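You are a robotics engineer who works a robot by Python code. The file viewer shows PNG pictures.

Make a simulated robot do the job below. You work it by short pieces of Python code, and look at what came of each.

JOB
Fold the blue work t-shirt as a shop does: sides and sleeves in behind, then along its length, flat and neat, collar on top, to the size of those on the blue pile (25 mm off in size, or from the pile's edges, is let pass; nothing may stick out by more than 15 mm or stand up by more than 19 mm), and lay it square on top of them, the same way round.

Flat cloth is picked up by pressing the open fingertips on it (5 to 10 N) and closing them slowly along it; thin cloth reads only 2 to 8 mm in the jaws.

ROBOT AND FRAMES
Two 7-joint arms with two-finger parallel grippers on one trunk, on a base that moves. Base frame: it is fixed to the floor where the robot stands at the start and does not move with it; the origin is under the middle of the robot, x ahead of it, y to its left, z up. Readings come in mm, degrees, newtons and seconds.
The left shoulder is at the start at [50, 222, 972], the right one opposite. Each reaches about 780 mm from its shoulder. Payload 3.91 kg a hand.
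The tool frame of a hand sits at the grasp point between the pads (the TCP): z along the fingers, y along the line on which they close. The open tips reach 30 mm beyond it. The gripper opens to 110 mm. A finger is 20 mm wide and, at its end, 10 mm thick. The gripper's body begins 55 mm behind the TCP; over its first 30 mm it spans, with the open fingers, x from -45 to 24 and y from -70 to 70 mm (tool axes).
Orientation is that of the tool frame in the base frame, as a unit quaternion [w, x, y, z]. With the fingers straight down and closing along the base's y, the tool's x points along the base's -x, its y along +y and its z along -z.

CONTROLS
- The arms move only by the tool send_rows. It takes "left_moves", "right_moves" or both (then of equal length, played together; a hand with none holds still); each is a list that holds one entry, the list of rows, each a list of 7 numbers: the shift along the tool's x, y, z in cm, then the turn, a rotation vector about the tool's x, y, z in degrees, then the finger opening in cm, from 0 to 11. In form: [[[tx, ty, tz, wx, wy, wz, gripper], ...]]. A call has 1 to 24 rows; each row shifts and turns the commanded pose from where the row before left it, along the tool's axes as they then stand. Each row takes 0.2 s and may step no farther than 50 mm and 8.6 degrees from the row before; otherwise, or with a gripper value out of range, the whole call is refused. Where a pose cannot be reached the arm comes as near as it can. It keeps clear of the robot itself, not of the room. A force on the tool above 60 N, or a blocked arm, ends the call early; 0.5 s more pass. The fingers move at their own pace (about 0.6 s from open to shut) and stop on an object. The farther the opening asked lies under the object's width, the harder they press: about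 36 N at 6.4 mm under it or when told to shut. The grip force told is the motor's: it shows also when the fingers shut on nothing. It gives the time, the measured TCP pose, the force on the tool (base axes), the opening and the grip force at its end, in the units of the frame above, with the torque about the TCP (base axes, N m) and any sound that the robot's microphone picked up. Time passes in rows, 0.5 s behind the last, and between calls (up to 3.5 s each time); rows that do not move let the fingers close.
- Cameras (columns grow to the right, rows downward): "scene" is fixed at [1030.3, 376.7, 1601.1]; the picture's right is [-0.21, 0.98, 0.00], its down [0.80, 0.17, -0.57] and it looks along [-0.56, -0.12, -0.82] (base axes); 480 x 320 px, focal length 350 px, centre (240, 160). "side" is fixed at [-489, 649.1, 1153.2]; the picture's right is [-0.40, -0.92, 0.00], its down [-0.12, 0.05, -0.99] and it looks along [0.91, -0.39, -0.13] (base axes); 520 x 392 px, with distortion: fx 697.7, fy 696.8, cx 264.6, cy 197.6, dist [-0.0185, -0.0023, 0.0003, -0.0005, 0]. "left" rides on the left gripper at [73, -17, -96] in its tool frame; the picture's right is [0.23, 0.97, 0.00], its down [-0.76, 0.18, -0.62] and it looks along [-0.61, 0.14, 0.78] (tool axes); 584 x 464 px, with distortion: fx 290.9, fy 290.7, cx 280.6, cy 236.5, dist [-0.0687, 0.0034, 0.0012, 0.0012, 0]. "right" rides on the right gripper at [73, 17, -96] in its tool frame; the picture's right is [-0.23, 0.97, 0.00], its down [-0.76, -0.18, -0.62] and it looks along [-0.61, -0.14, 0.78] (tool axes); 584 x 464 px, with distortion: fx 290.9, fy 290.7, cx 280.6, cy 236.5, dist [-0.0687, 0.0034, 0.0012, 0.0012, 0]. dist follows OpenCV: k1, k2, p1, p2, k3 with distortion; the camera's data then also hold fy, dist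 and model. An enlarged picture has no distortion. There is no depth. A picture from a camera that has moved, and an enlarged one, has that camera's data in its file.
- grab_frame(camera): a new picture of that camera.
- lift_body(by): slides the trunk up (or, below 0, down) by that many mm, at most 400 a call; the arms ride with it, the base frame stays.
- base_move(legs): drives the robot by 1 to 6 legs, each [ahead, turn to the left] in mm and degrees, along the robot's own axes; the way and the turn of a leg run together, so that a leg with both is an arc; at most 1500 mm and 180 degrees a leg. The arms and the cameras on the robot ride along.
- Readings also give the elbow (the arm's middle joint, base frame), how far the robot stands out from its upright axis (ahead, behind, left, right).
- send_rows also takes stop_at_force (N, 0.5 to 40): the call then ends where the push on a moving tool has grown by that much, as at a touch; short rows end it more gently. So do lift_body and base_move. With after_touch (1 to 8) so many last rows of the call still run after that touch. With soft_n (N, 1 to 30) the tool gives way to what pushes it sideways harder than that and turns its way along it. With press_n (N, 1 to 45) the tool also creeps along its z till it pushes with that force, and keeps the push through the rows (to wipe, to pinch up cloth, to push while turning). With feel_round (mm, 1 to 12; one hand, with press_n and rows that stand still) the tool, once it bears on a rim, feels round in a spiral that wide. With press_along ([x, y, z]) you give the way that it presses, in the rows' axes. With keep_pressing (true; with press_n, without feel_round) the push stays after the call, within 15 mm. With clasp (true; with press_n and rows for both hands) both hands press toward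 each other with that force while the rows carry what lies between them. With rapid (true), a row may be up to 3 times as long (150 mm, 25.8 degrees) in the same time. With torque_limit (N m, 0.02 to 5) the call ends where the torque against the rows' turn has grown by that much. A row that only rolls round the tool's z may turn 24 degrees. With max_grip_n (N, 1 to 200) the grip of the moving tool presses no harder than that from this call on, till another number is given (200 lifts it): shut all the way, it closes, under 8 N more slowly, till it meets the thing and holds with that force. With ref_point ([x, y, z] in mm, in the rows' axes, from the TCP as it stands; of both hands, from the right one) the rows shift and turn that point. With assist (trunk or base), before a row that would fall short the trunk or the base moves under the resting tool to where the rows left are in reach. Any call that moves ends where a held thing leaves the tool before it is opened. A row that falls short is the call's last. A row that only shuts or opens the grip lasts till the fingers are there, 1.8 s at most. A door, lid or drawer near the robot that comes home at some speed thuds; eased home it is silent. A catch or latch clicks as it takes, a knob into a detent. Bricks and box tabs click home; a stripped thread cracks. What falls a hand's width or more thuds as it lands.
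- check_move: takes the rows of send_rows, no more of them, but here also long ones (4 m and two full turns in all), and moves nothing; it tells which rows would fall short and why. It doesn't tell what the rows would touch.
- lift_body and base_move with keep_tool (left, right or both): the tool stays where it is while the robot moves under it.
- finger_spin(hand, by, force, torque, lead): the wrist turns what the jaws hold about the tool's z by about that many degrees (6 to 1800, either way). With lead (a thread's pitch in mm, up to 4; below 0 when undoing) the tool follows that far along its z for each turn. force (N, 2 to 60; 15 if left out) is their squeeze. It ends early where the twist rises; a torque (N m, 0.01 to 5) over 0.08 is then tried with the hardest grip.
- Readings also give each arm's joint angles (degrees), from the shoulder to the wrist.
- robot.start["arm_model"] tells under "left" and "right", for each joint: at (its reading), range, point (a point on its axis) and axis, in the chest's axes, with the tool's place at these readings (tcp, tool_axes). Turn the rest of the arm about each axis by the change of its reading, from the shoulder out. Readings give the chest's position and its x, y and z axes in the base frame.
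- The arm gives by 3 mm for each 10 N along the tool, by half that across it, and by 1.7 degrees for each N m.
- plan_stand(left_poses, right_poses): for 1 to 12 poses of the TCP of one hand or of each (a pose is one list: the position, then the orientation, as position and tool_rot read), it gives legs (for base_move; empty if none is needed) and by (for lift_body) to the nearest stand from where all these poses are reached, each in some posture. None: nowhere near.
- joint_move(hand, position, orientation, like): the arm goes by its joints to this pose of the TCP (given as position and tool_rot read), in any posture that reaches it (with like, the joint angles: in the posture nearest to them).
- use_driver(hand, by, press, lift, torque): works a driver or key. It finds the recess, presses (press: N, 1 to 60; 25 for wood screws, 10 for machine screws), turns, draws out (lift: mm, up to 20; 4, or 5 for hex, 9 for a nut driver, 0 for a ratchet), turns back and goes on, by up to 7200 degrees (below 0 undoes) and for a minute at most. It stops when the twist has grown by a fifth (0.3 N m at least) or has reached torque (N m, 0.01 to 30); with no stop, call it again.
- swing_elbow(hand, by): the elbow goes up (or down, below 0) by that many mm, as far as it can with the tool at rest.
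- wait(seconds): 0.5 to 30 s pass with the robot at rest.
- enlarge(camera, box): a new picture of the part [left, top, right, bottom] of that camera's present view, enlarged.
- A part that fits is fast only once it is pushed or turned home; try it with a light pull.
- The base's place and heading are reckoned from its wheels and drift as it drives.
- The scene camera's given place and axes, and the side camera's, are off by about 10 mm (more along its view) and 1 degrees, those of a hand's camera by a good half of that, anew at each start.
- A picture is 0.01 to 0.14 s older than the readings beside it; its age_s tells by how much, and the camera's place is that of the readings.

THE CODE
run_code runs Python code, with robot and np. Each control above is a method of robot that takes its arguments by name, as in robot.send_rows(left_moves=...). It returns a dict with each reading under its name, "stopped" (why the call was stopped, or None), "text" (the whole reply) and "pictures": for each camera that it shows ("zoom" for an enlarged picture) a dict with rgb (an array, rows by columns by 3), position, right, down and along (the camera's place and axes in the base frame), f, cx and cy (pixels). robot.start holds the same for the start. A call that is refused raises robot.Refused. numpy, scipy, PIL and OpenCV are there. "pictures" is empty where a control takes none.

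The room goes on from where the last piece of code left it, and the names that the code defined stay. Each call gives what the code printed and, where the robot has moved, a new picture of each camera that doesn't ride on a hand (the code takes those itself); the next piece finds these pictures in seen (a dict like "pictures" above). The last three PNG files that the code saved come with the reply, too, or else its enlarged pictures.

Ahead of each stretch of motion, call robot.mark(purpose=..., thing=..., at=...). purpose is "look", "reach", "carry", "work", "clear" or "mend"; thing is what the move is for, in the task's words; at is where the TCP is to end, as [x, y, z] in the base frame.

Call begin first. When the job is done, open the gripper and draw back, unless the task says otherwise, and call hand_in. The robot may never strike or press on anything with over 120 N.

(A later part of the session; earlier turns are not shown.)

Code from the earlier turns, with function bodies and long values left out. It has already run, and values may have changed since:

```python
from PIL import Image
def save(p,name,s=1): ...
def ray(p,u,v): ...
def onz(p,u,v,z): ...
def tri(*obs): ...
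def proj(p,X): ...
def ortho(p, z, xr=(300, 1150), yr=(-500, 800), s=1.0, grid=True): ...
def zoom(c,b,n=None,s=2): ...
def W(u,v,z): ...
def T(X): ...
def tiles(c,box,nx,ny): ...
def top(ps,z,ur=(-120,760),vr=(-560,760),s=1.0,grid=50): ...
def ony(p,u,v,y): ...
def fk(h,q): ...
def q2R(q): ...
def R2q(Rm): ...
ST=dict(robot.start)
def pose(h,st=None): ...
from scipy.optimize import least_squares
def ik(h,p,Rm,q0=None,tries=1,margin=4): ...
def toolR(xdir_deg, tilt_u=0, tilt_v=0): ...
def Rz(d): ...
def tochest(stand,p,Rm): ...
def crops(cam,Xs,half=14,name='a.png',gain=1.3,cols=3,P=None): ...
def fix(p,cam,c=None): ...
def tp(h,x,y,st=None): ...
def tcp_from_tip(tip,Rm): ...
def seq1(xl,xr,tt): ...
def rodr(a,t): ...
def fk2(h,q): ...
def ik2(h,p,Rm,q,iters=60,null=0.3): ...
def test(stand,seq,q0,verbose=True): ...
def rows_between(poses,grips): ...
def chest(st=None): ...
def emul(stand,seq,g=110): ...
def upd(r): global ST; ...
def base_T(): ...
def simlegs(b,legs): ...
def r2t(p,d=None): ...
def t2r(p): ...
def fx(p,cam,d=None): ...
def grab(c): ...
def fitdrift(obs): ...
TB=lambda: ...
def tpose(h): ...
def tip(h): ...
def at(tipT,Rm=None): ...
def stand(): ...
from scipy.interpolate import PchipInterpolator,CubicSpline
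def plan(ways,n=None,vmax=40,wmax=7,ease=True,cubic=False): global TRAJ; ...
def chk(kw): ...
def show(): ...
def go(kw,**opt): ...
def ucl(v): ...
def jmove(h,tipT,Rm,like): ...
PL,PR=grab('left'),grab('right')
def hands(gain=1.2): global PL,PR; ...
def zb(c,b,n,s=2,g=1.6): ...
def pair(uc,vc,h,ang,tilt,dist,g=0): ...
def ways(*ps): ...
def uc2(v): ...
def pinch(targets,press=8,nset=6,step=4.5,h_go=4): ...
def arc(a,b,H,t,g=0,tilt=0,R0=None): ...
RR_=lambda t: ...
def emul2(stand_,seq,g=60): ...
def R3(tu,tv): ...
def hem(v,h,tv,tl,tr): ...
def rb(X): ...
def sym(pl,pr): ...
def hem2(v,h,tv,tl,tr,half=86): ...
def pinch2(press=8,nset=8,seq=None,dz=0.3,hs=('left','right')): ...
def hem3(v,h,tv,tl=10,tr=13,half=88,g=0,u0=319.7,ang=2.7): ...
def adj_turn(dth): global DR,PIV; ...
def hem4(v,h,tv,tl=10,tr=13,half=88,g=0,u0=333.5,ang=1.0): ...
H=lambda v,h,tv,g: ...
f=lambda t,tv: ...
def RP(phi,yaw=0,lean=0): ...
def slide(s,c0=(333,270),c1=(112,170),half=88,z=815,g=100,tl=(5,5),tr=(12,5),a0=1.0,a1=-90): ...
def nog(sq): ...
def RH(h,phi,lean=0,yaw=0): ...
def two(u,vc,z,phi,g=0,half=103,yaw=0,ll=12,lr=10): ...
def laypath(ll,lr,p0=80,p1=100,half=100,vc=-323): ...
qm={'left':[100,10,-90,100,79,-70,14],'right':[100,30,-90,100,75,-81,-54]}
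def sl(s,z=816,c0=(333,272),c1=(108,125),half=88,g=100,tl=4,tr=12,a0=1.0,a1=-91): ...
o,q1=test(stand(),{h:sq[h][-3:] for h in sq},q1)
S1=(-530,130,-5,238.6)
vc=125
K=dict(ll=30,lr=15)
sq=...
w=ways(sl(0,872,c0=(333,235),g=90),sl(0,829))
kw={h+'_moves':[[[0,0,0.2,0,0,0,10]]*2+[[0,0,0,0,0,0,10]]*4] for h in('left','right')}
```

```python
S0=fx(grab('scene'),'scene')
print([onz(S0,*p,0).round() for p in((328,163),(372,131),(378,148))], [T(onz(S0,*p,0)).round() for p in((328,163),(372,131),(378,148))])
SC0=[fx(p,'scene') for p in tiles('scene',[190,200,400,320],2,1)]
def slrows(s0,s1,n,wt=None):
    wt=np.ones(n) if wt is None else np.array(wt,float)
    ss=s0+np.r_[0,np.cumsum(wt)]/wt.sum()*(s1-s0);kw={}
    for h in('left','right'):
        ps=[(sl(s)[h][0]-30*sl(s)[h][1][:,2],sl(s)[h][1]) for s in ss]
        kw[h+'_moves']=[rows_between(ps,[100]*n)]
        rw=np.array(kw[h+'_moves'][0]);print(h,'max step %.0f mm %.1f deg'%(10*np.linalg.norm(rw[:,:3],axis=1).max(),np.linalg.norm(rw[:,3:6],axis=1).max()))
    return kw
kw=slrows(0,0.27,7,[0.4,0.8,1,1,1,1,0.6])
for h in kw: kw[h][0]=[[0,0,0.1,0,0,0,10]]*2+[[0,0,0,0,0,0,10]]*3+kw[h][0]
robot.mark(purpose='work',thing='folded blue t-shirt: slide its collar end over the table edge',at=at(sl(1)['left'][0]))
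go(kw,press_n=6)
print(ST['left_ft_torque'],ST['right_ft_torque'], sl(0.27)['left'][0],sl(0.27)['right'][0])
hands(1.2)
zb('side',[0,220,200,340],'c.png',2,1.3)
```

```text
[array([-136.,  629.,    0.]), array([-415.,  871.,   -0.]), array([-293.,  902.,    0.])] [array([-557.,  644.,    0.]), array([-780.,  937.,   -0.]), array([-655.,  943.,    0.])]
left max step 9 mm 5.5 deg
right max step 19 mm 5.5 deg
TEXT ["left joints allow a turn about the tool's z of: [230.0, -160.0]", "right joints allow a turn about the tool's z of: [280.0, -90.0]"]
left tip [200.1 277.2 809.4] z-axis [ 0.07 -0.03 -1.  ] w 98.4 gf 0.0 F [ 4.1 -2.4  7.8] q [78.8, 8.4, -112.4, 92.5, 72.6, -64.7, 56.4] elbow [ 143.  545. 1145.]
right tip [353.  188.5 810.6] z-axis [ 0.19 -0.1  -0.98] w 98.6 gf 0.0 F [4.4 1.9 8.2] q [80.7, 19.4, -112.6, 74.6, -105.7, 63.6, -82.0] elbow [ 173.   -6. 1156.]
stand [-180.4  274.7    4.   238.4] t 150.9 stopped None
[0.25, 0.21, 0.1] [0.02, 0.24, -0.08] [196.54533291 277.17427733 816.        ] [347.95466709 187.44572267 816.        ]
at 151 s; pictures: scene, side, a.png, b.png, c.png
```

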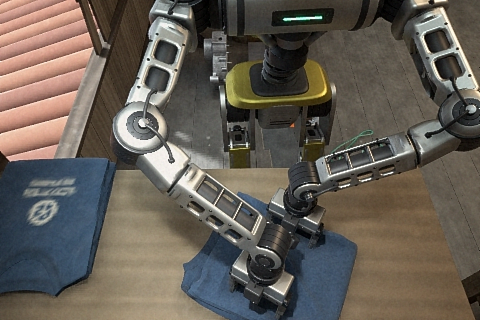

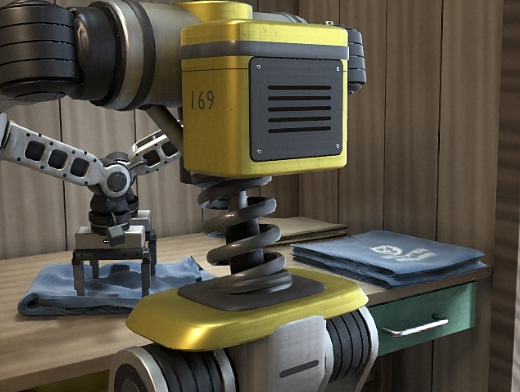

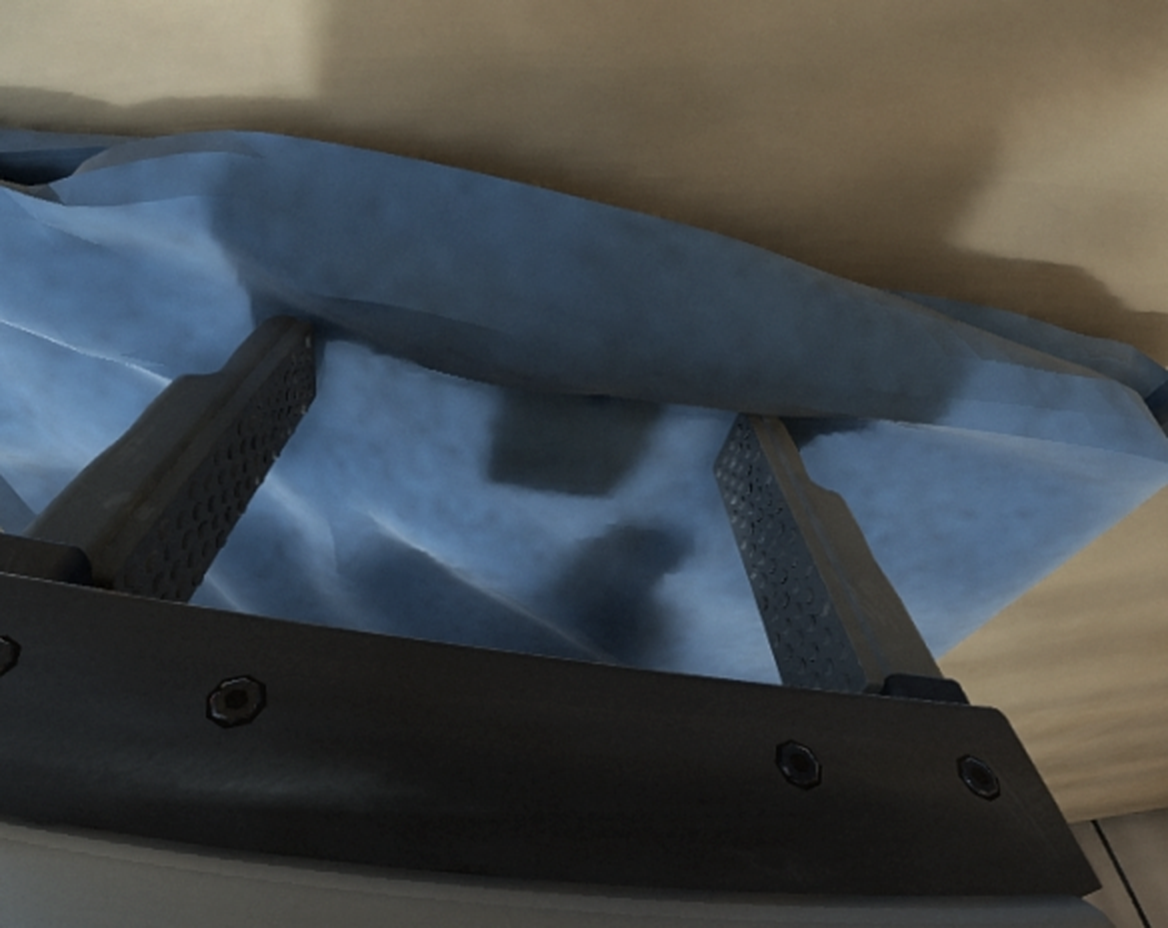

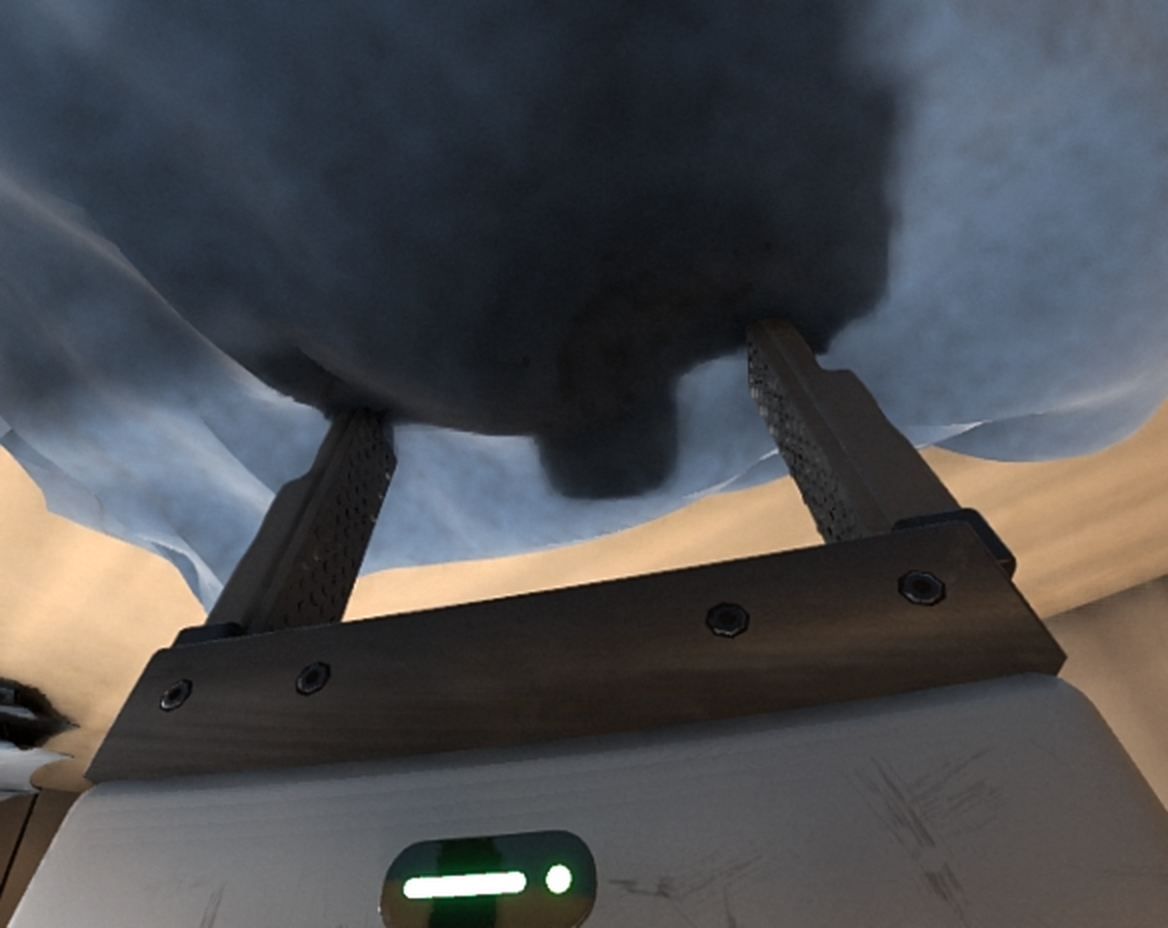

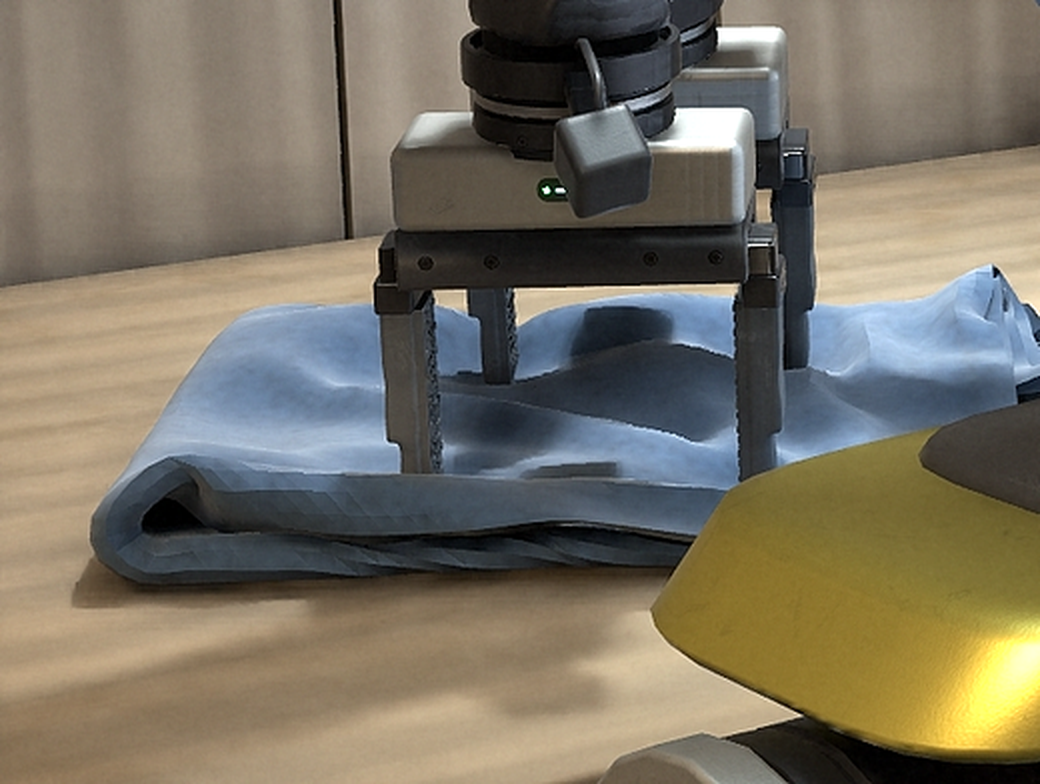

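```python
SC1=[fx(p,'scene') for p in tiles('scene',[160,180,380,320],2,1)]
a=top(SC0,812,(130,480),(30,500),2.0);b=top(SC1,812,(90,440),(0,470),2.0)
Image.fromarray(np.clip(a*1.7,0,255).astype(np.uint8)).save('a.png');Image.fromarray(np.clip(b*1.7,0,255).astype(np.uint8)).save('b.png')
zb('scene',[170,190,280,320],'c.png',2,2.0)
```

```text
at 151 s; pictures: a.png, b.png, c.png
```

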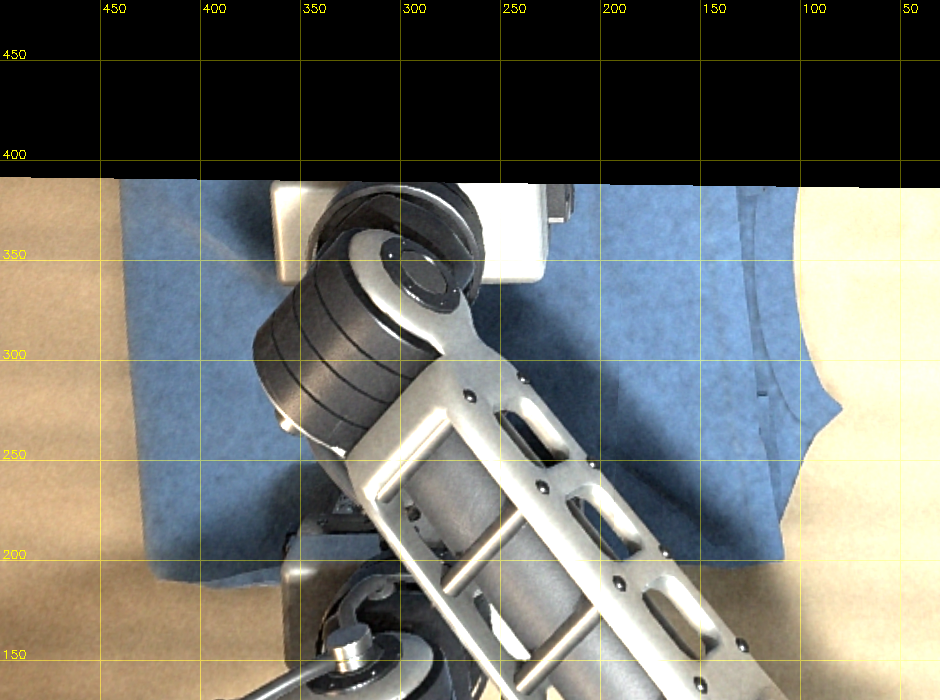

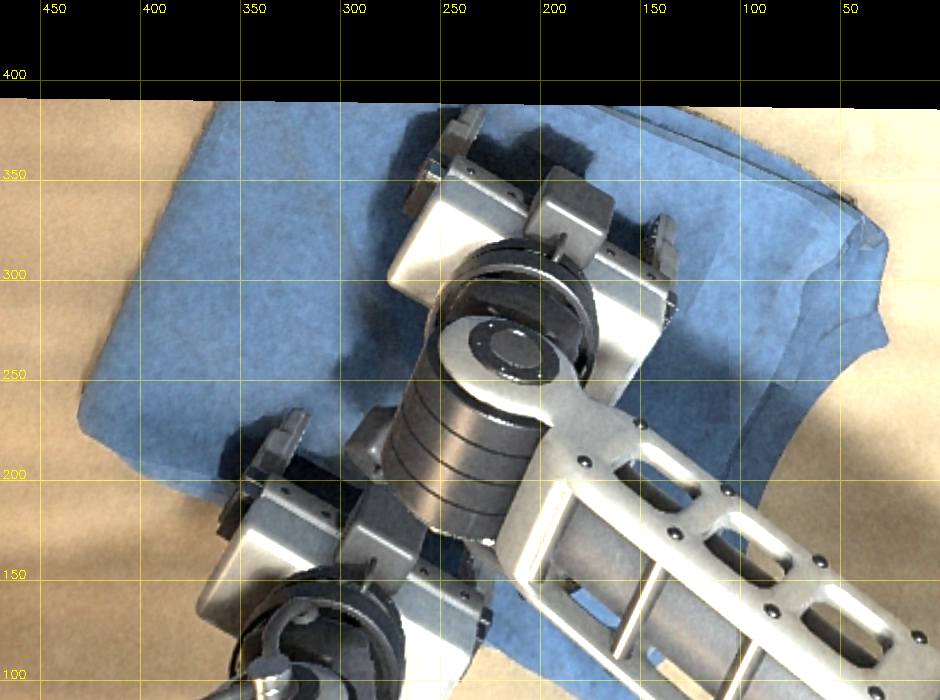

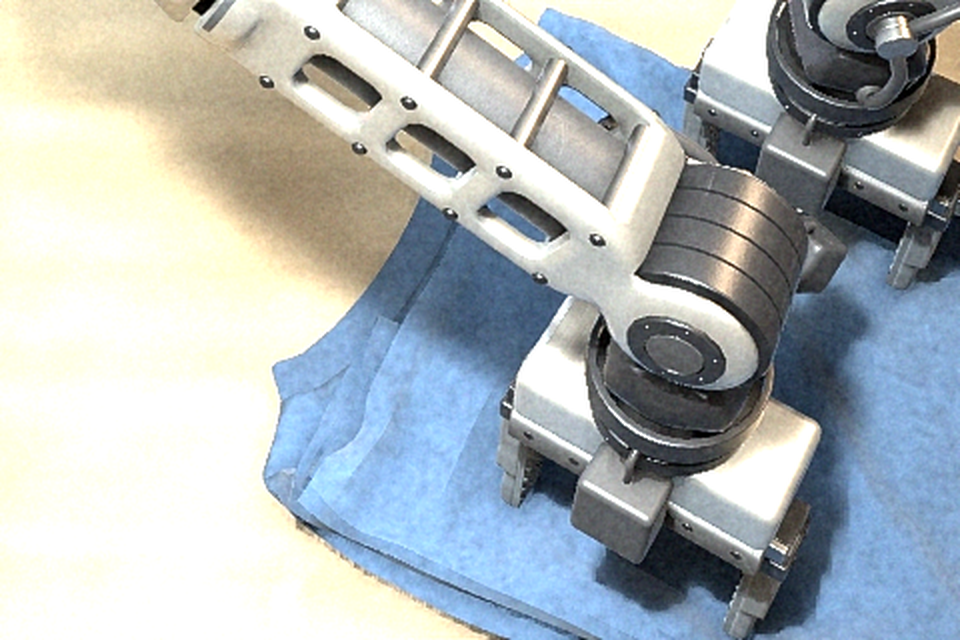

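```python
kw=slrows(0.27,1.0,17,[0.4,0.8]+[1]*9+[1.1,1.2,1.2,1.1,0.9,0.45])
go(kw,press_n=5)
print(ST['left_ft_torque'],ST['right_ft_torque'], sl(1)['left'][0],sl(1)['right'][0])
hands(1.2)
zb('side',[0,220,300,392],'c.png',2,1.3)
```

```text
left max step 13 mm 5.2 deg
right max step 20 mm 5.2 deg
TEXT ["left joints allow a turn about the tool's z of: [180.0, -200.0]", "right joints allow a turn about the tool's z of: [190.0, -180.0]"]
left tip [112.5 214.2 810.1] z-axis [ 0.01 -0.06 -1.  ] w 98.4 gf 0.1 F [1.9 1.6 4.9] q [78.6, -2.0, -115.1, 97.9, 73.0, -64.2, 11.3] elbow [ 146.  492. 1144.]
right tip [110.5  37.6 813.1] z-axis [-0.   -0.21 -0.98] w 98.6 gf 0.3 F [4.9 2.3 3.4] q [75.6, 57.1, -117.7, 128.3, -124.2, 77.5, -4.2] elbow [  70. -171. 1157.]
stand [-179.8  274.6    4.   238.4] t 154.9 stopped None
[0.22, 0.03, 0.04] [-0.14, 0.43, -0.27] [109.53581177 212.98659717 816.        ] [106.46418823  37.01340283 816.        ]
at 156 s; pictures: scene, side, a.png, b.png, c.png
```

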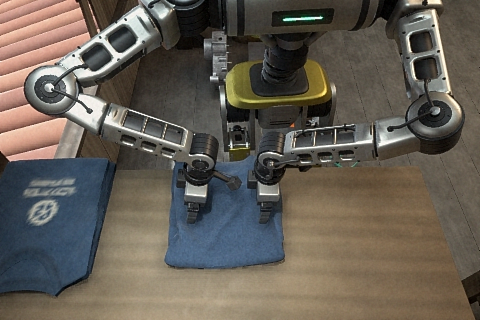

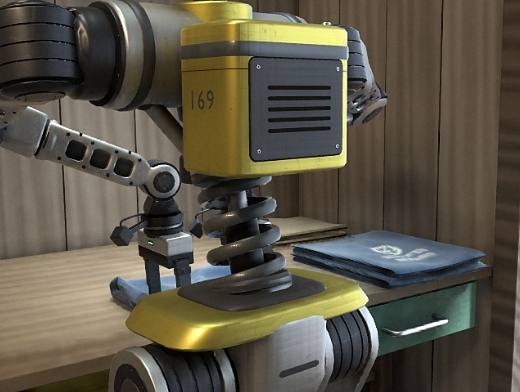

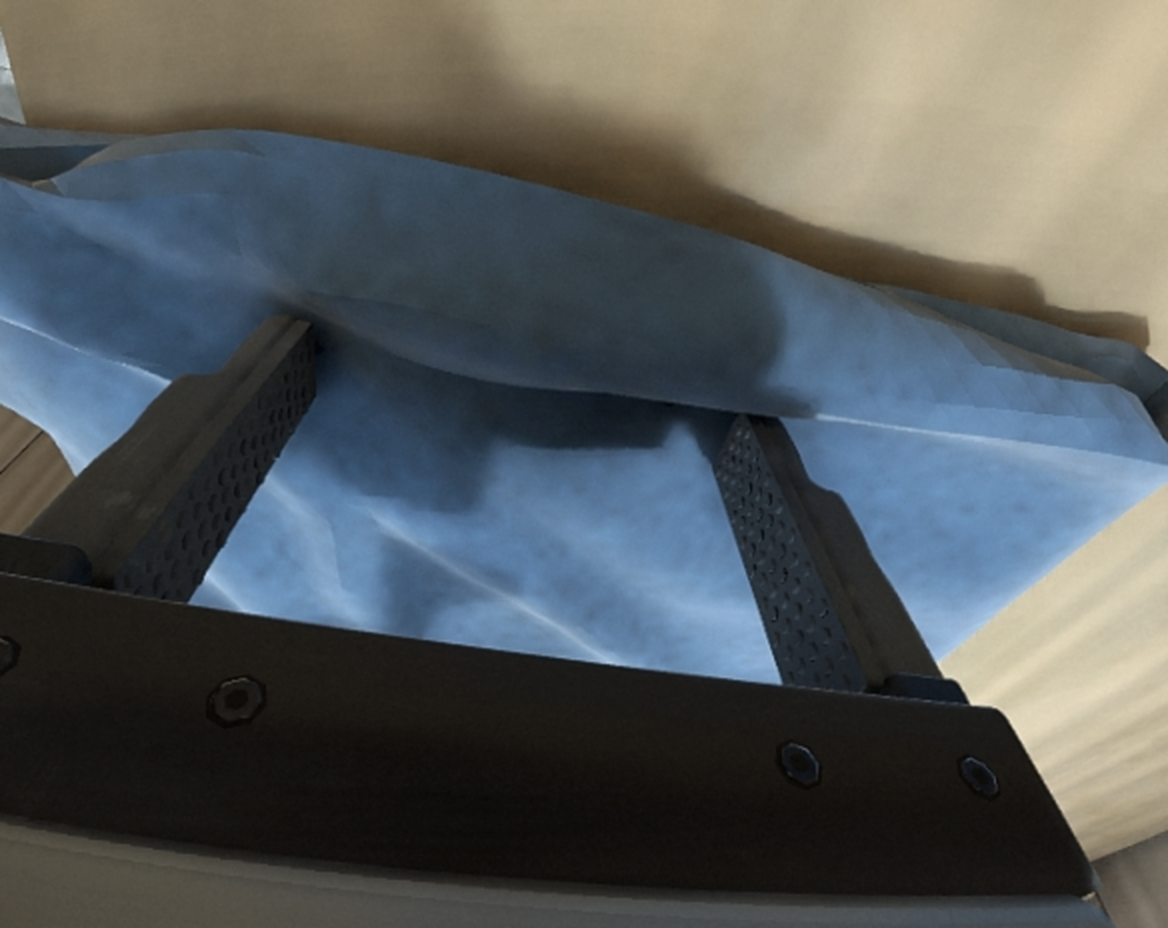

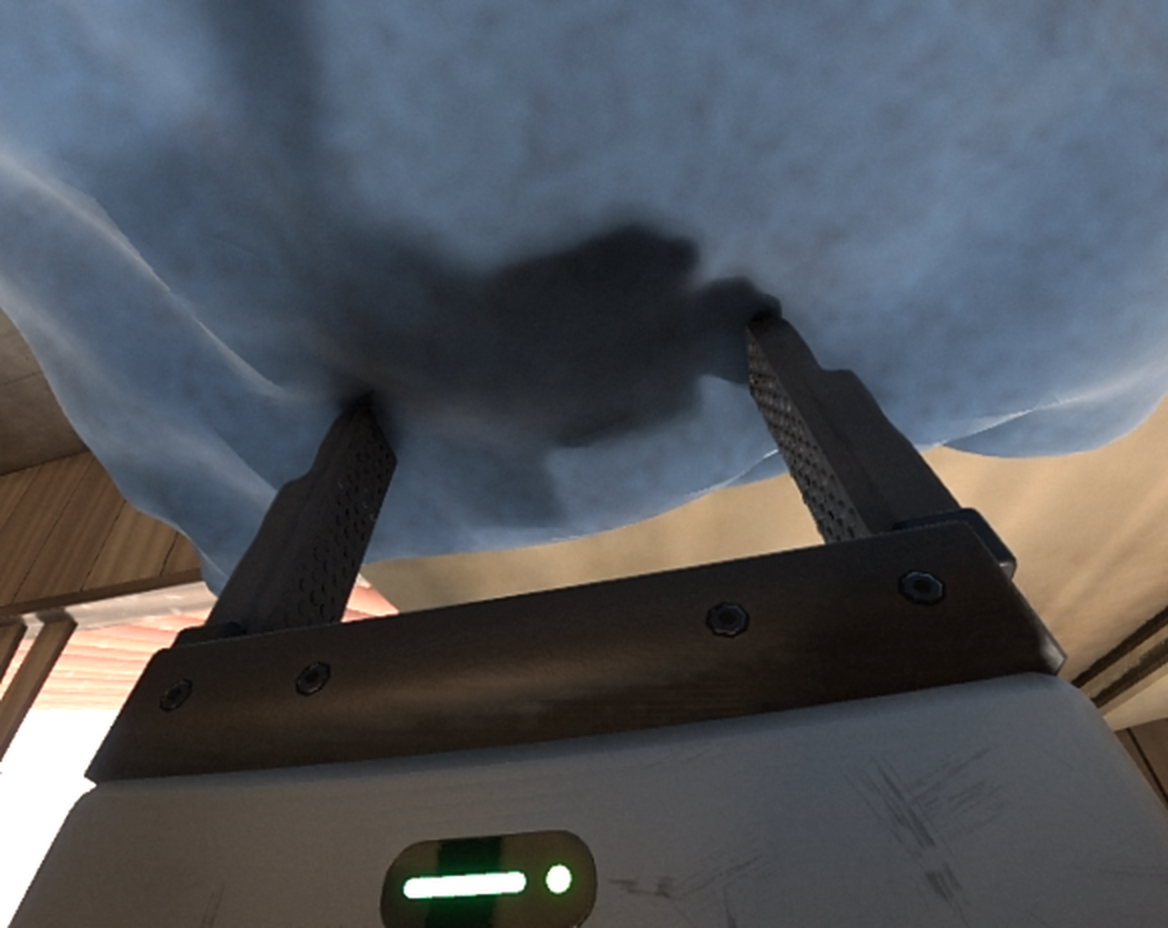

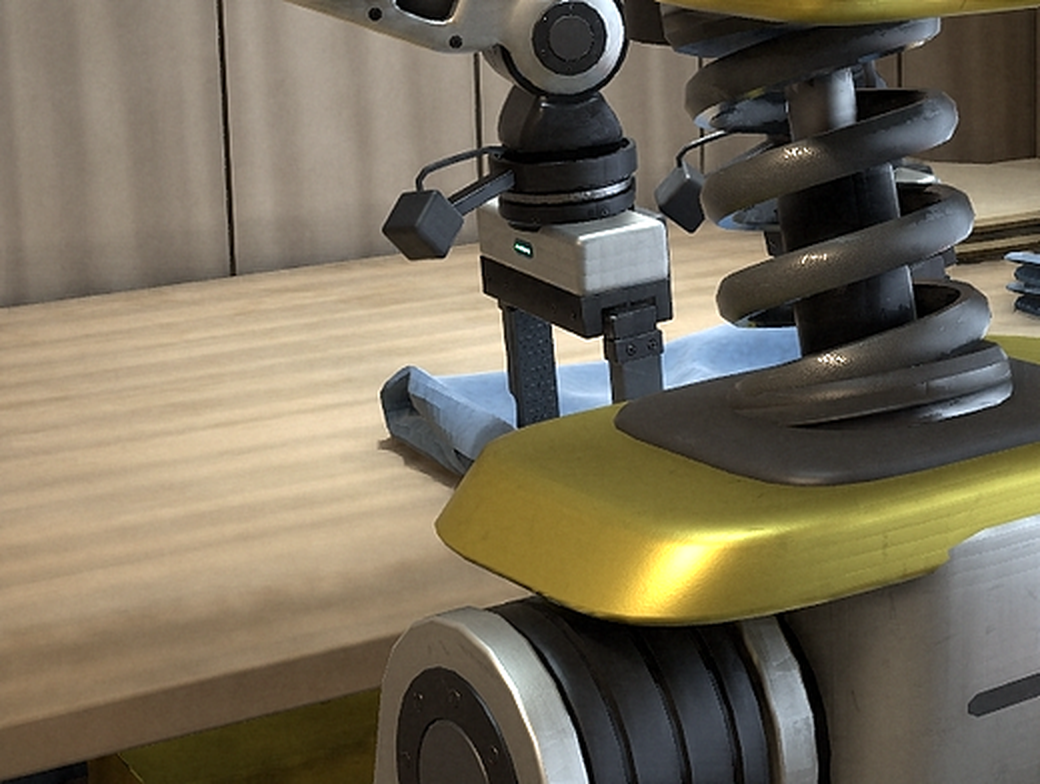

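```python
SC2=[fx(p,'scene') for p in tiles('scene',[150,135,310,285],2,2)]
a=top(SC2,815,(-100,310),(-60,310),2.4)
Image.fromarray(np.clip(a*1.8,0,255).astype(np.uint8)).save('a.png')
zb('scene',[160,135,300,205],'c.png',2.4,2.0)
```

```text
at 160 s; pictures: a.png, c.png
```

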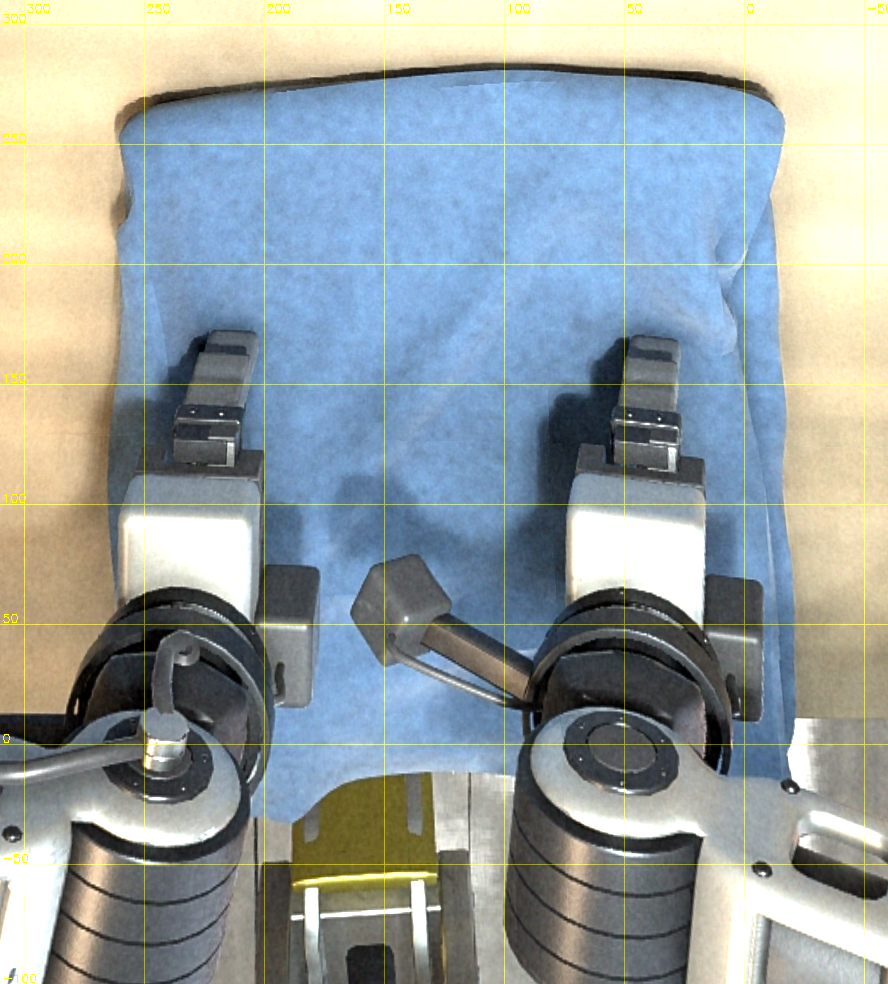

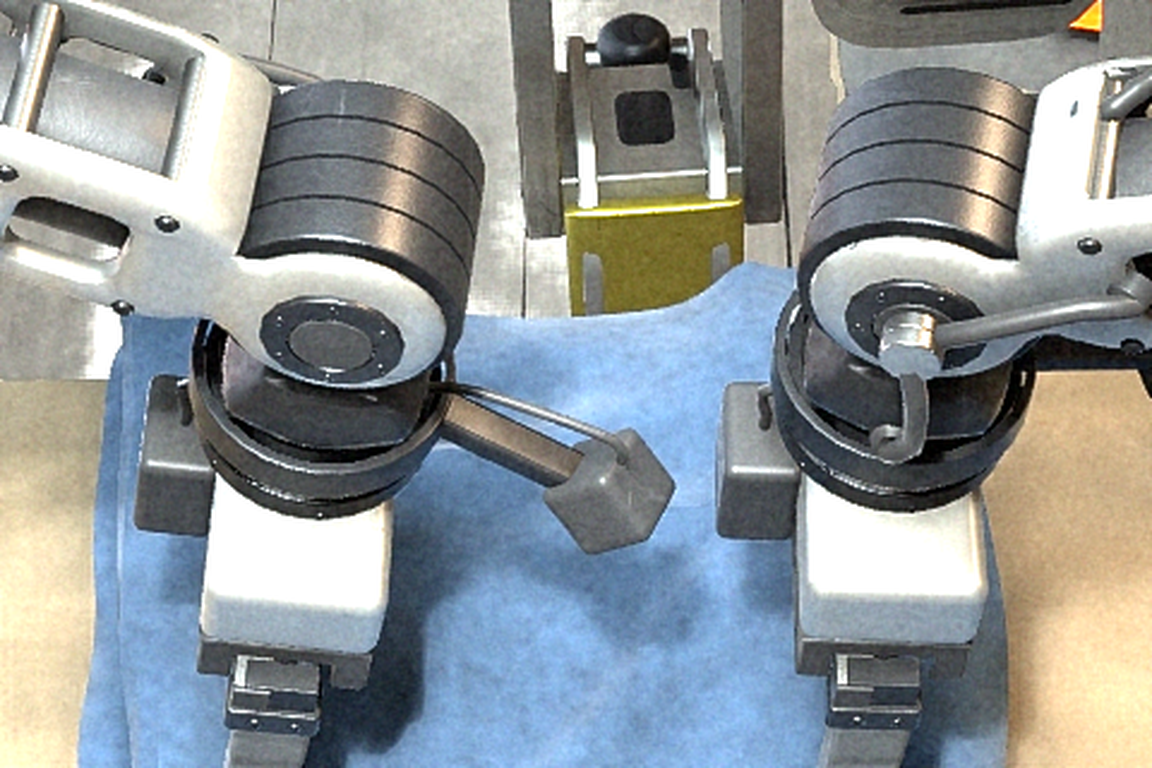

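```python
S0=fx(grab('scene'),'scene')
for p in((220,80),(212,60),(225,35),(240,20),(180,20),(160,100),(150,165)):
    print(p,[T(onz(S0,*p,z)).round() for z in(0,150)])
zb('scene',[120,0,340,170],'a.png',2,1.8)
b=stand()[:3]
def solve_legs(b,goal,mid):
    fun=lambda x: np.r_[simlegs(b,[(x[0],x[1]),(x[2],goal[2]-b[2]-x[1])])[:2]-goal[:2],0.05*(x[0]-x[2])]
    x=least_squares(fun,mid).x;return [[round(float(x[0])),round(float(x[1]),1)],[round(float(x[2])),round(float(goal[2]-b[2]-x[1]),1)]]
legs=solve_legs(b,np.array([-530,140,-4.]),[-190,40,-190]);print(legs,simlegs(b,legs[:1]),simlegs(b,legs))
```

```text
(220, 80) [array([-1235.,    32.,     0.]), array([-1069.,    44.,   150.])]
(212, 60) [array([-1438.,   -29.,     0.]), array([-1254.,   -11.,   150.])]
(225, 35) [array([-1719.,    58.,     0.]), array([-1508.,    68.,   150.])]
(240, 20) [array([-1904.,   171.,     0.]), array([-1676.,   171.,   150.])]
(180, 20) [array([-1916.,  -294.,     0.]), array([-1687.,  -251.,   150.])]
(160, 100) [array([-1058.,  -345.,     0.]), array([-909., -298.,  150.])]
(150, 165) [array([-560., -341.,    0.]), array([-458., -294.,  150.])]
[[-192, 38.0], [-192, -46.0]] [-353.3154938   200.94704266   42.        ] [-530.01856675  140.10329529   -4.        ]
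at 160 s; pictures: a.png
```

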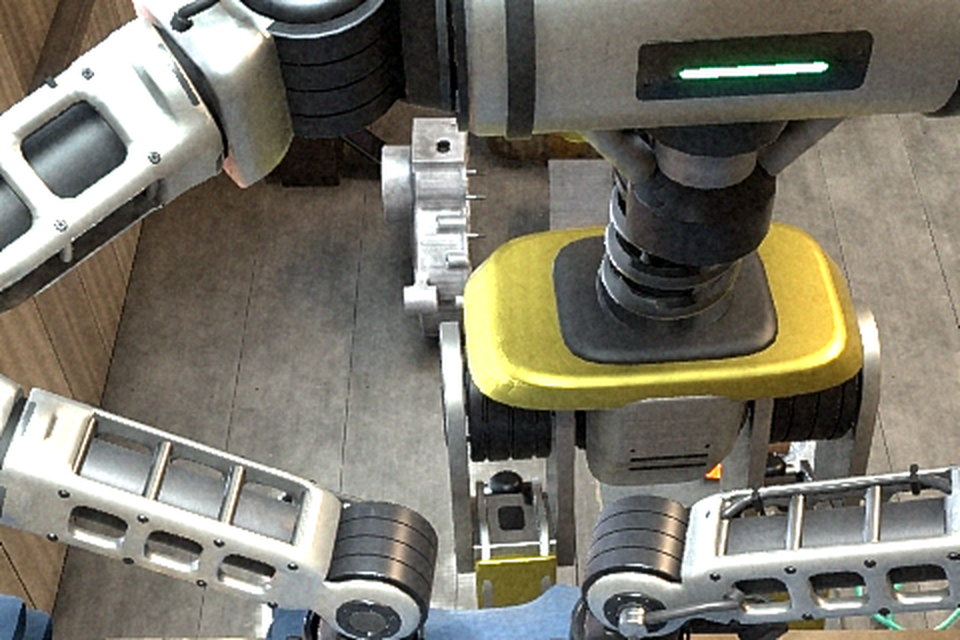

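```python
w={h:[(tip(h)+[0,0,20],tpose(h)[1],100),(np.r_[tip(h)[:2]+[6,0],868],tpose(h)[1],100)] for h in('left','right')}
robot.mark(purpose='clear',thing='folded blue t-shirt',at=at(w['left'][-1][0]))
go(plan(w,n=3,ease=False))
robot.mark(purpose='reach',thing='collar end of the folded blue t-shirt',at=at((-10,228,812),RH('left',0,30)))
upd(robot.base_move(legs=legs));show()
hands(1.3)
```

```text
left rows 3 max step 20 mm 0.0 deg
right rows 3 max step 19 mm 0.0 deg
TEXT ["left joints allow a turn about the tool's z of: [180.0, -190.0]", "right joints allow a turn about the tool's z of: [180.0, -170.0]"]
left tip [117.  214.3 866.1] z-axis [ 0.   -0.07 -1.  ] w 98.4 gf 0.2 F [-1.1 -1.5 -2.1] q [84.3, 0.0, -109.1, 102.8, 78.7, -69.1, 10.6] elbow [ 151.  502. 1174.]
right tip [116.1  36.8 868. ] z-axis [-0.01 -0.21 -0.98] w 98.6 gf 0.0 F [ 3.8 -0.1  0. ] q [82.3, 60.9, -113.1, 134.0, -115.7, 83.7, -7.1] elbow [  61. -184. 1181.]
stand [-179.7  274.5    4.   238.3] t 161.0 stopped None
left tip [-243.    32.8  865.6] z-axis [-0.   -0.07 -1.  ] w 98.4 gf 0.0 F [-1.  -0.4 -0.7] q [84.2, 0.0, -109.1, 102.8, 78.5, -69.0, 10.5] elbow [-164.  312. 1174.]
right tip [-272.1 -141.5  867.4] z-axis [-0.04 -0.2  -0.98] w 98.6 gf 0.1 F [ 0.2 -0.2  0.9] q [82.1, 60.7, -113.1, 133.9, -115.8, 83.7, -6.9] elbow [-361. -350. 1180.]
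stand [-527.   139.3   -5.1  238.4] t 165.6 stopped None
at 166 s; pictures: scene, side, a.png, b.png
```

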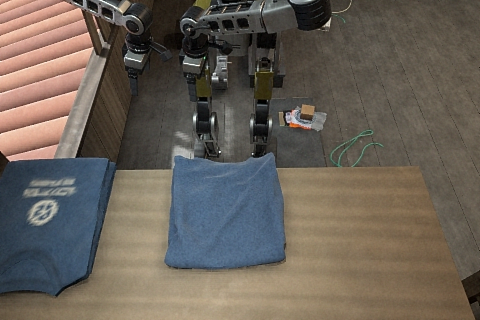

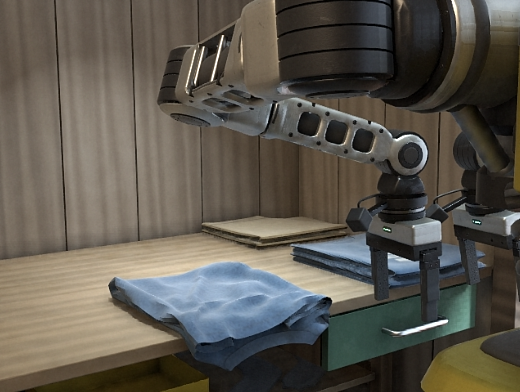

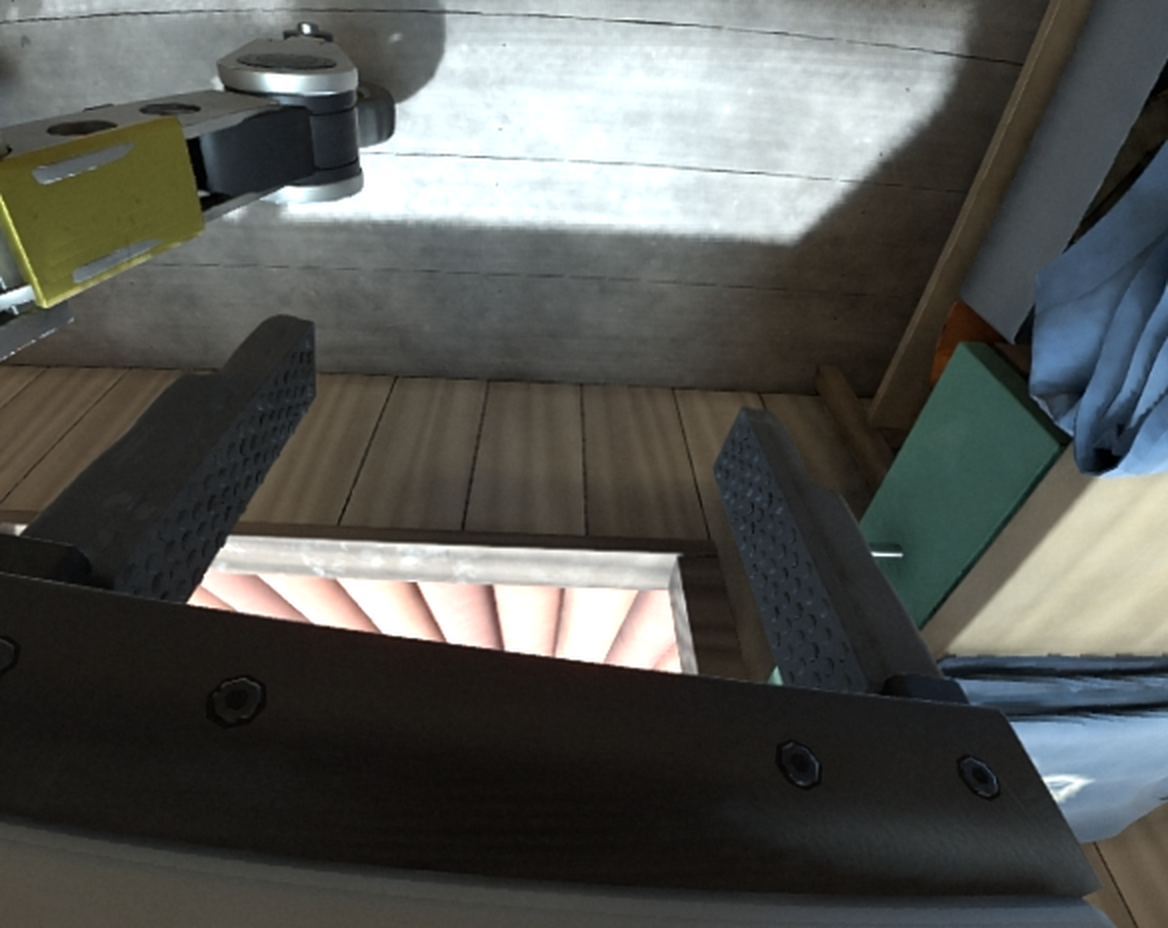

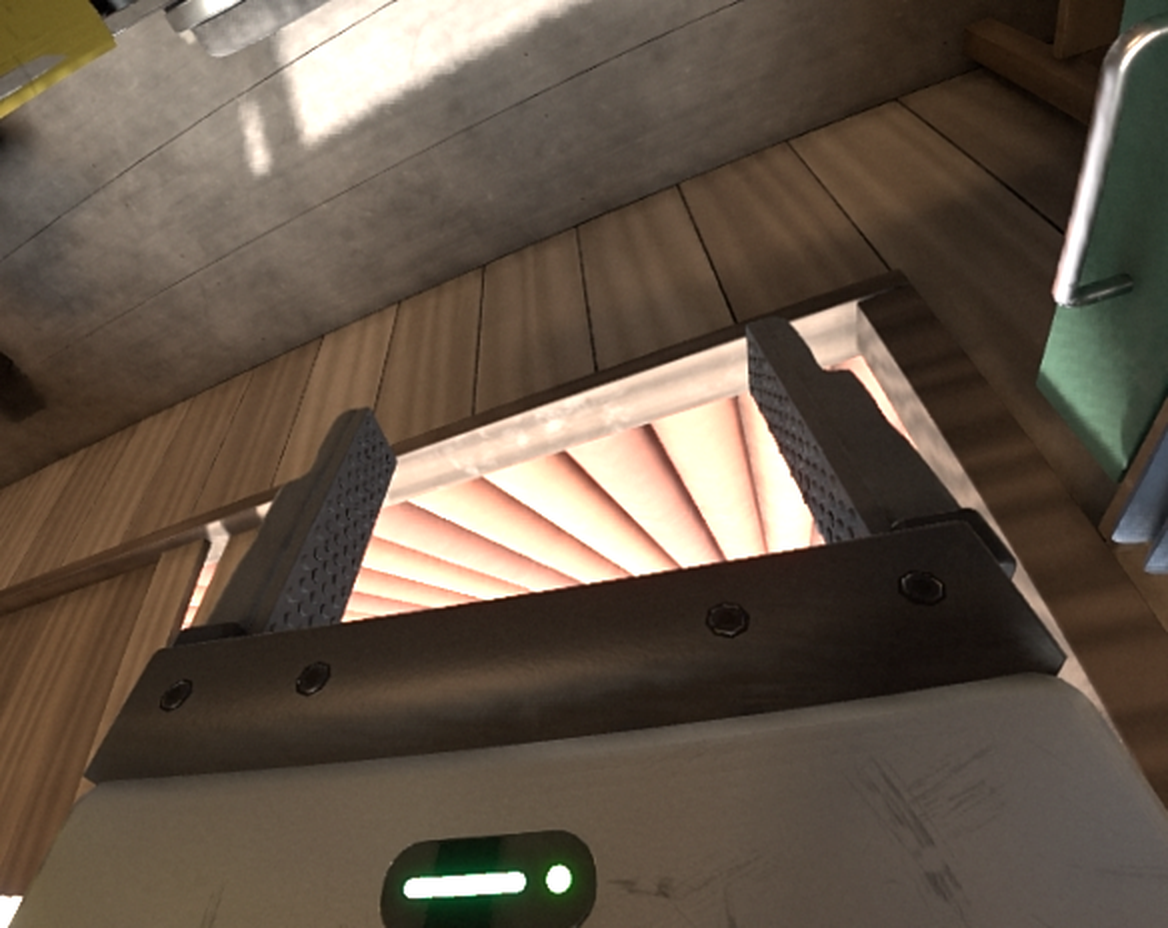

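```python
Z1=zb('side',[160,270,350,392],'a.png',2,1.7)
Z2=zb('scene',[155,140,300,280],'b.png',1.8,1.8)
SC3=[fx(p,'scene') for p in tiles('scene',[150,135,310,285],2,2)]
a=top(SC3,815,(-100,310),(-60,310),2.4)
Image.fromarray(np.clip(a*1.8,0,255).astype(np.uint8)).save('c.png')
print(Z1['rgb'].shape,Z2['rgb'].shape)
```

```text
(392, 520, 3) (320, 480, 3)
at 166 s; pictures: a.png, b.png, c.png
```

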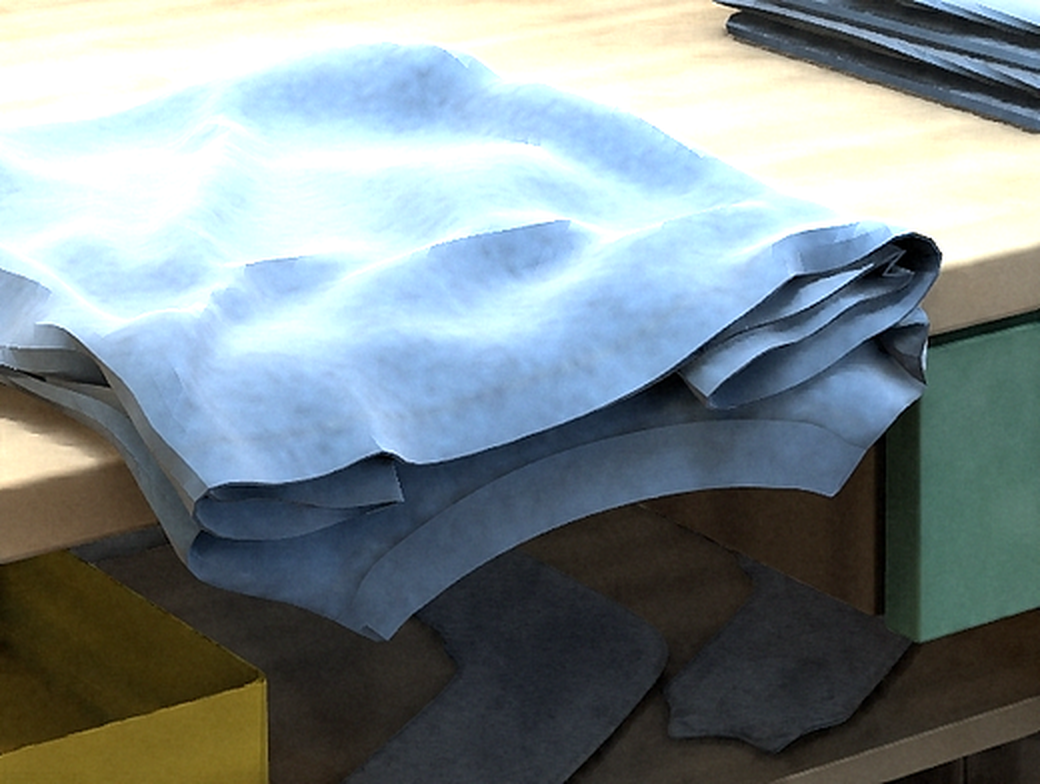

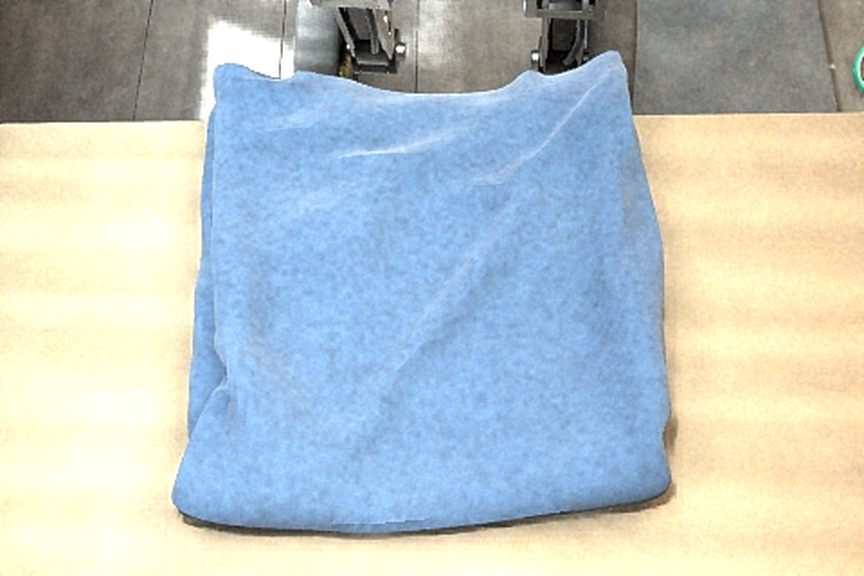

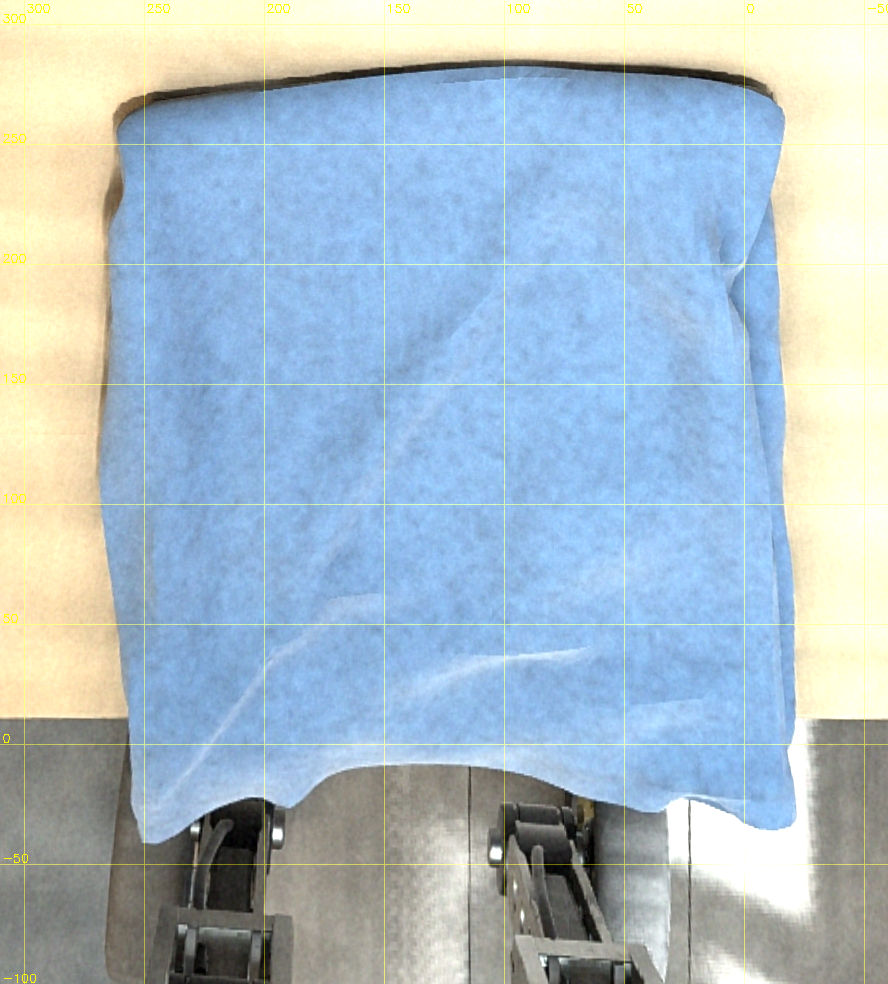

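```python
s1=fx(Z1,'side');s2=fx(Z2,'scene')
def onv(p,u,v,vv):
    o,d=ray(p,u,v);ot=T(o);dt=T(o+d)-ot;return (ot+dt*(vv-ot[1])/dt[1]).round(1)
def onu(p,u,v,uu):
    o,d=ray(p,u,v);ot=T(o);dt=T(o+d)-ot;return (ot+dt*(uu-ot[0])/dt[0]).round(1)
for n,a,b in(('hemL',(208,490),(618,52)),('hemR',(925,238),(225,65)),('bumpL',(385,452),(530,71)),('bumpR',(795,272),(298,72))):
    X,e=tri((s1,a[0]/2,a[1]/2),(s2,b[0]/1.8,b[1]/1.8));print(n,T(X).round(1),e)
for n,a,vs in(('neckL',(385,638),(184,192)),('neckR',(835,495),(31,38)),('shL',(196,575),(250,256)),('shR',(925,385),(-10,-15)),('collar mid',(620,510),(110,)),('hem mid',(590,410),(120,))):
    print(n,[onv(s1,a[0]/2,a[1]/2,v) for v in vs])
print('edge',onu(s1,100/2,462/2,0),onu(s1,1000/2,255/2,0),onu(s1,100/2,532/2,0))
L=fx(PL,'left')
for n,a,b in(('neckR',(835,495),(1037,275)),('hemR',(925,238),(1085,470)),('shR',(925,385),(1032,393))):
    X,e=tri((s1,a[0]/2,a[1]/2),(L,b[0]/2,b[1]/2));print(n,T(X).round(1),e)
print([T(onz(L,a/2,b/2,798)).round(1) for a,b in((1070,443),(925,628))])
```

```text
hemL [-48.5 252.7 803. ] [0.5, 0.5]
hemR [-30.2 -13.5 820.7] [0.7, 0.7]
bumpL [-38.2 191.1 797.3] [0.6, 0.6]
bumpR [-26.1  35.1 817.6] [0.9, 0.9]
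neckL [array([-26.5, 184. , 737.4]), array([-39.2, 192. , 743.6])]
neckR [array([-41.8,  31. , 750.9]), array([-50.3,  38. , 755. ])]
shL [array([-35.4, 250. , 774.3]), array([-46. , 256. , 779.1])]
shR [array([-35.7, -10. , 775.8]), array([-29.9, -15. , 773.2])]
collar mid [array([-39.1, 110. , 762.9])]
hem mid [array([-38.3, 120. , 795.1])]
edge [  0.  259.7 798.2] [  0.  -72.6 797.7] [  0.  260.2 778.1]
neckR [-38.4  29.  749.8] [0.6, 0.6]
hemR [-30.4 -17.4 819.3] [2.6, 2.6]
shR [-30.4 -14.1 773.7] [0.4, 0.4]
[array([-22.9, -21.8, 798. ]), array([ -22. , -158.3,  798. ])]
at 166 s; pictures: none, as the robot has not moved
```

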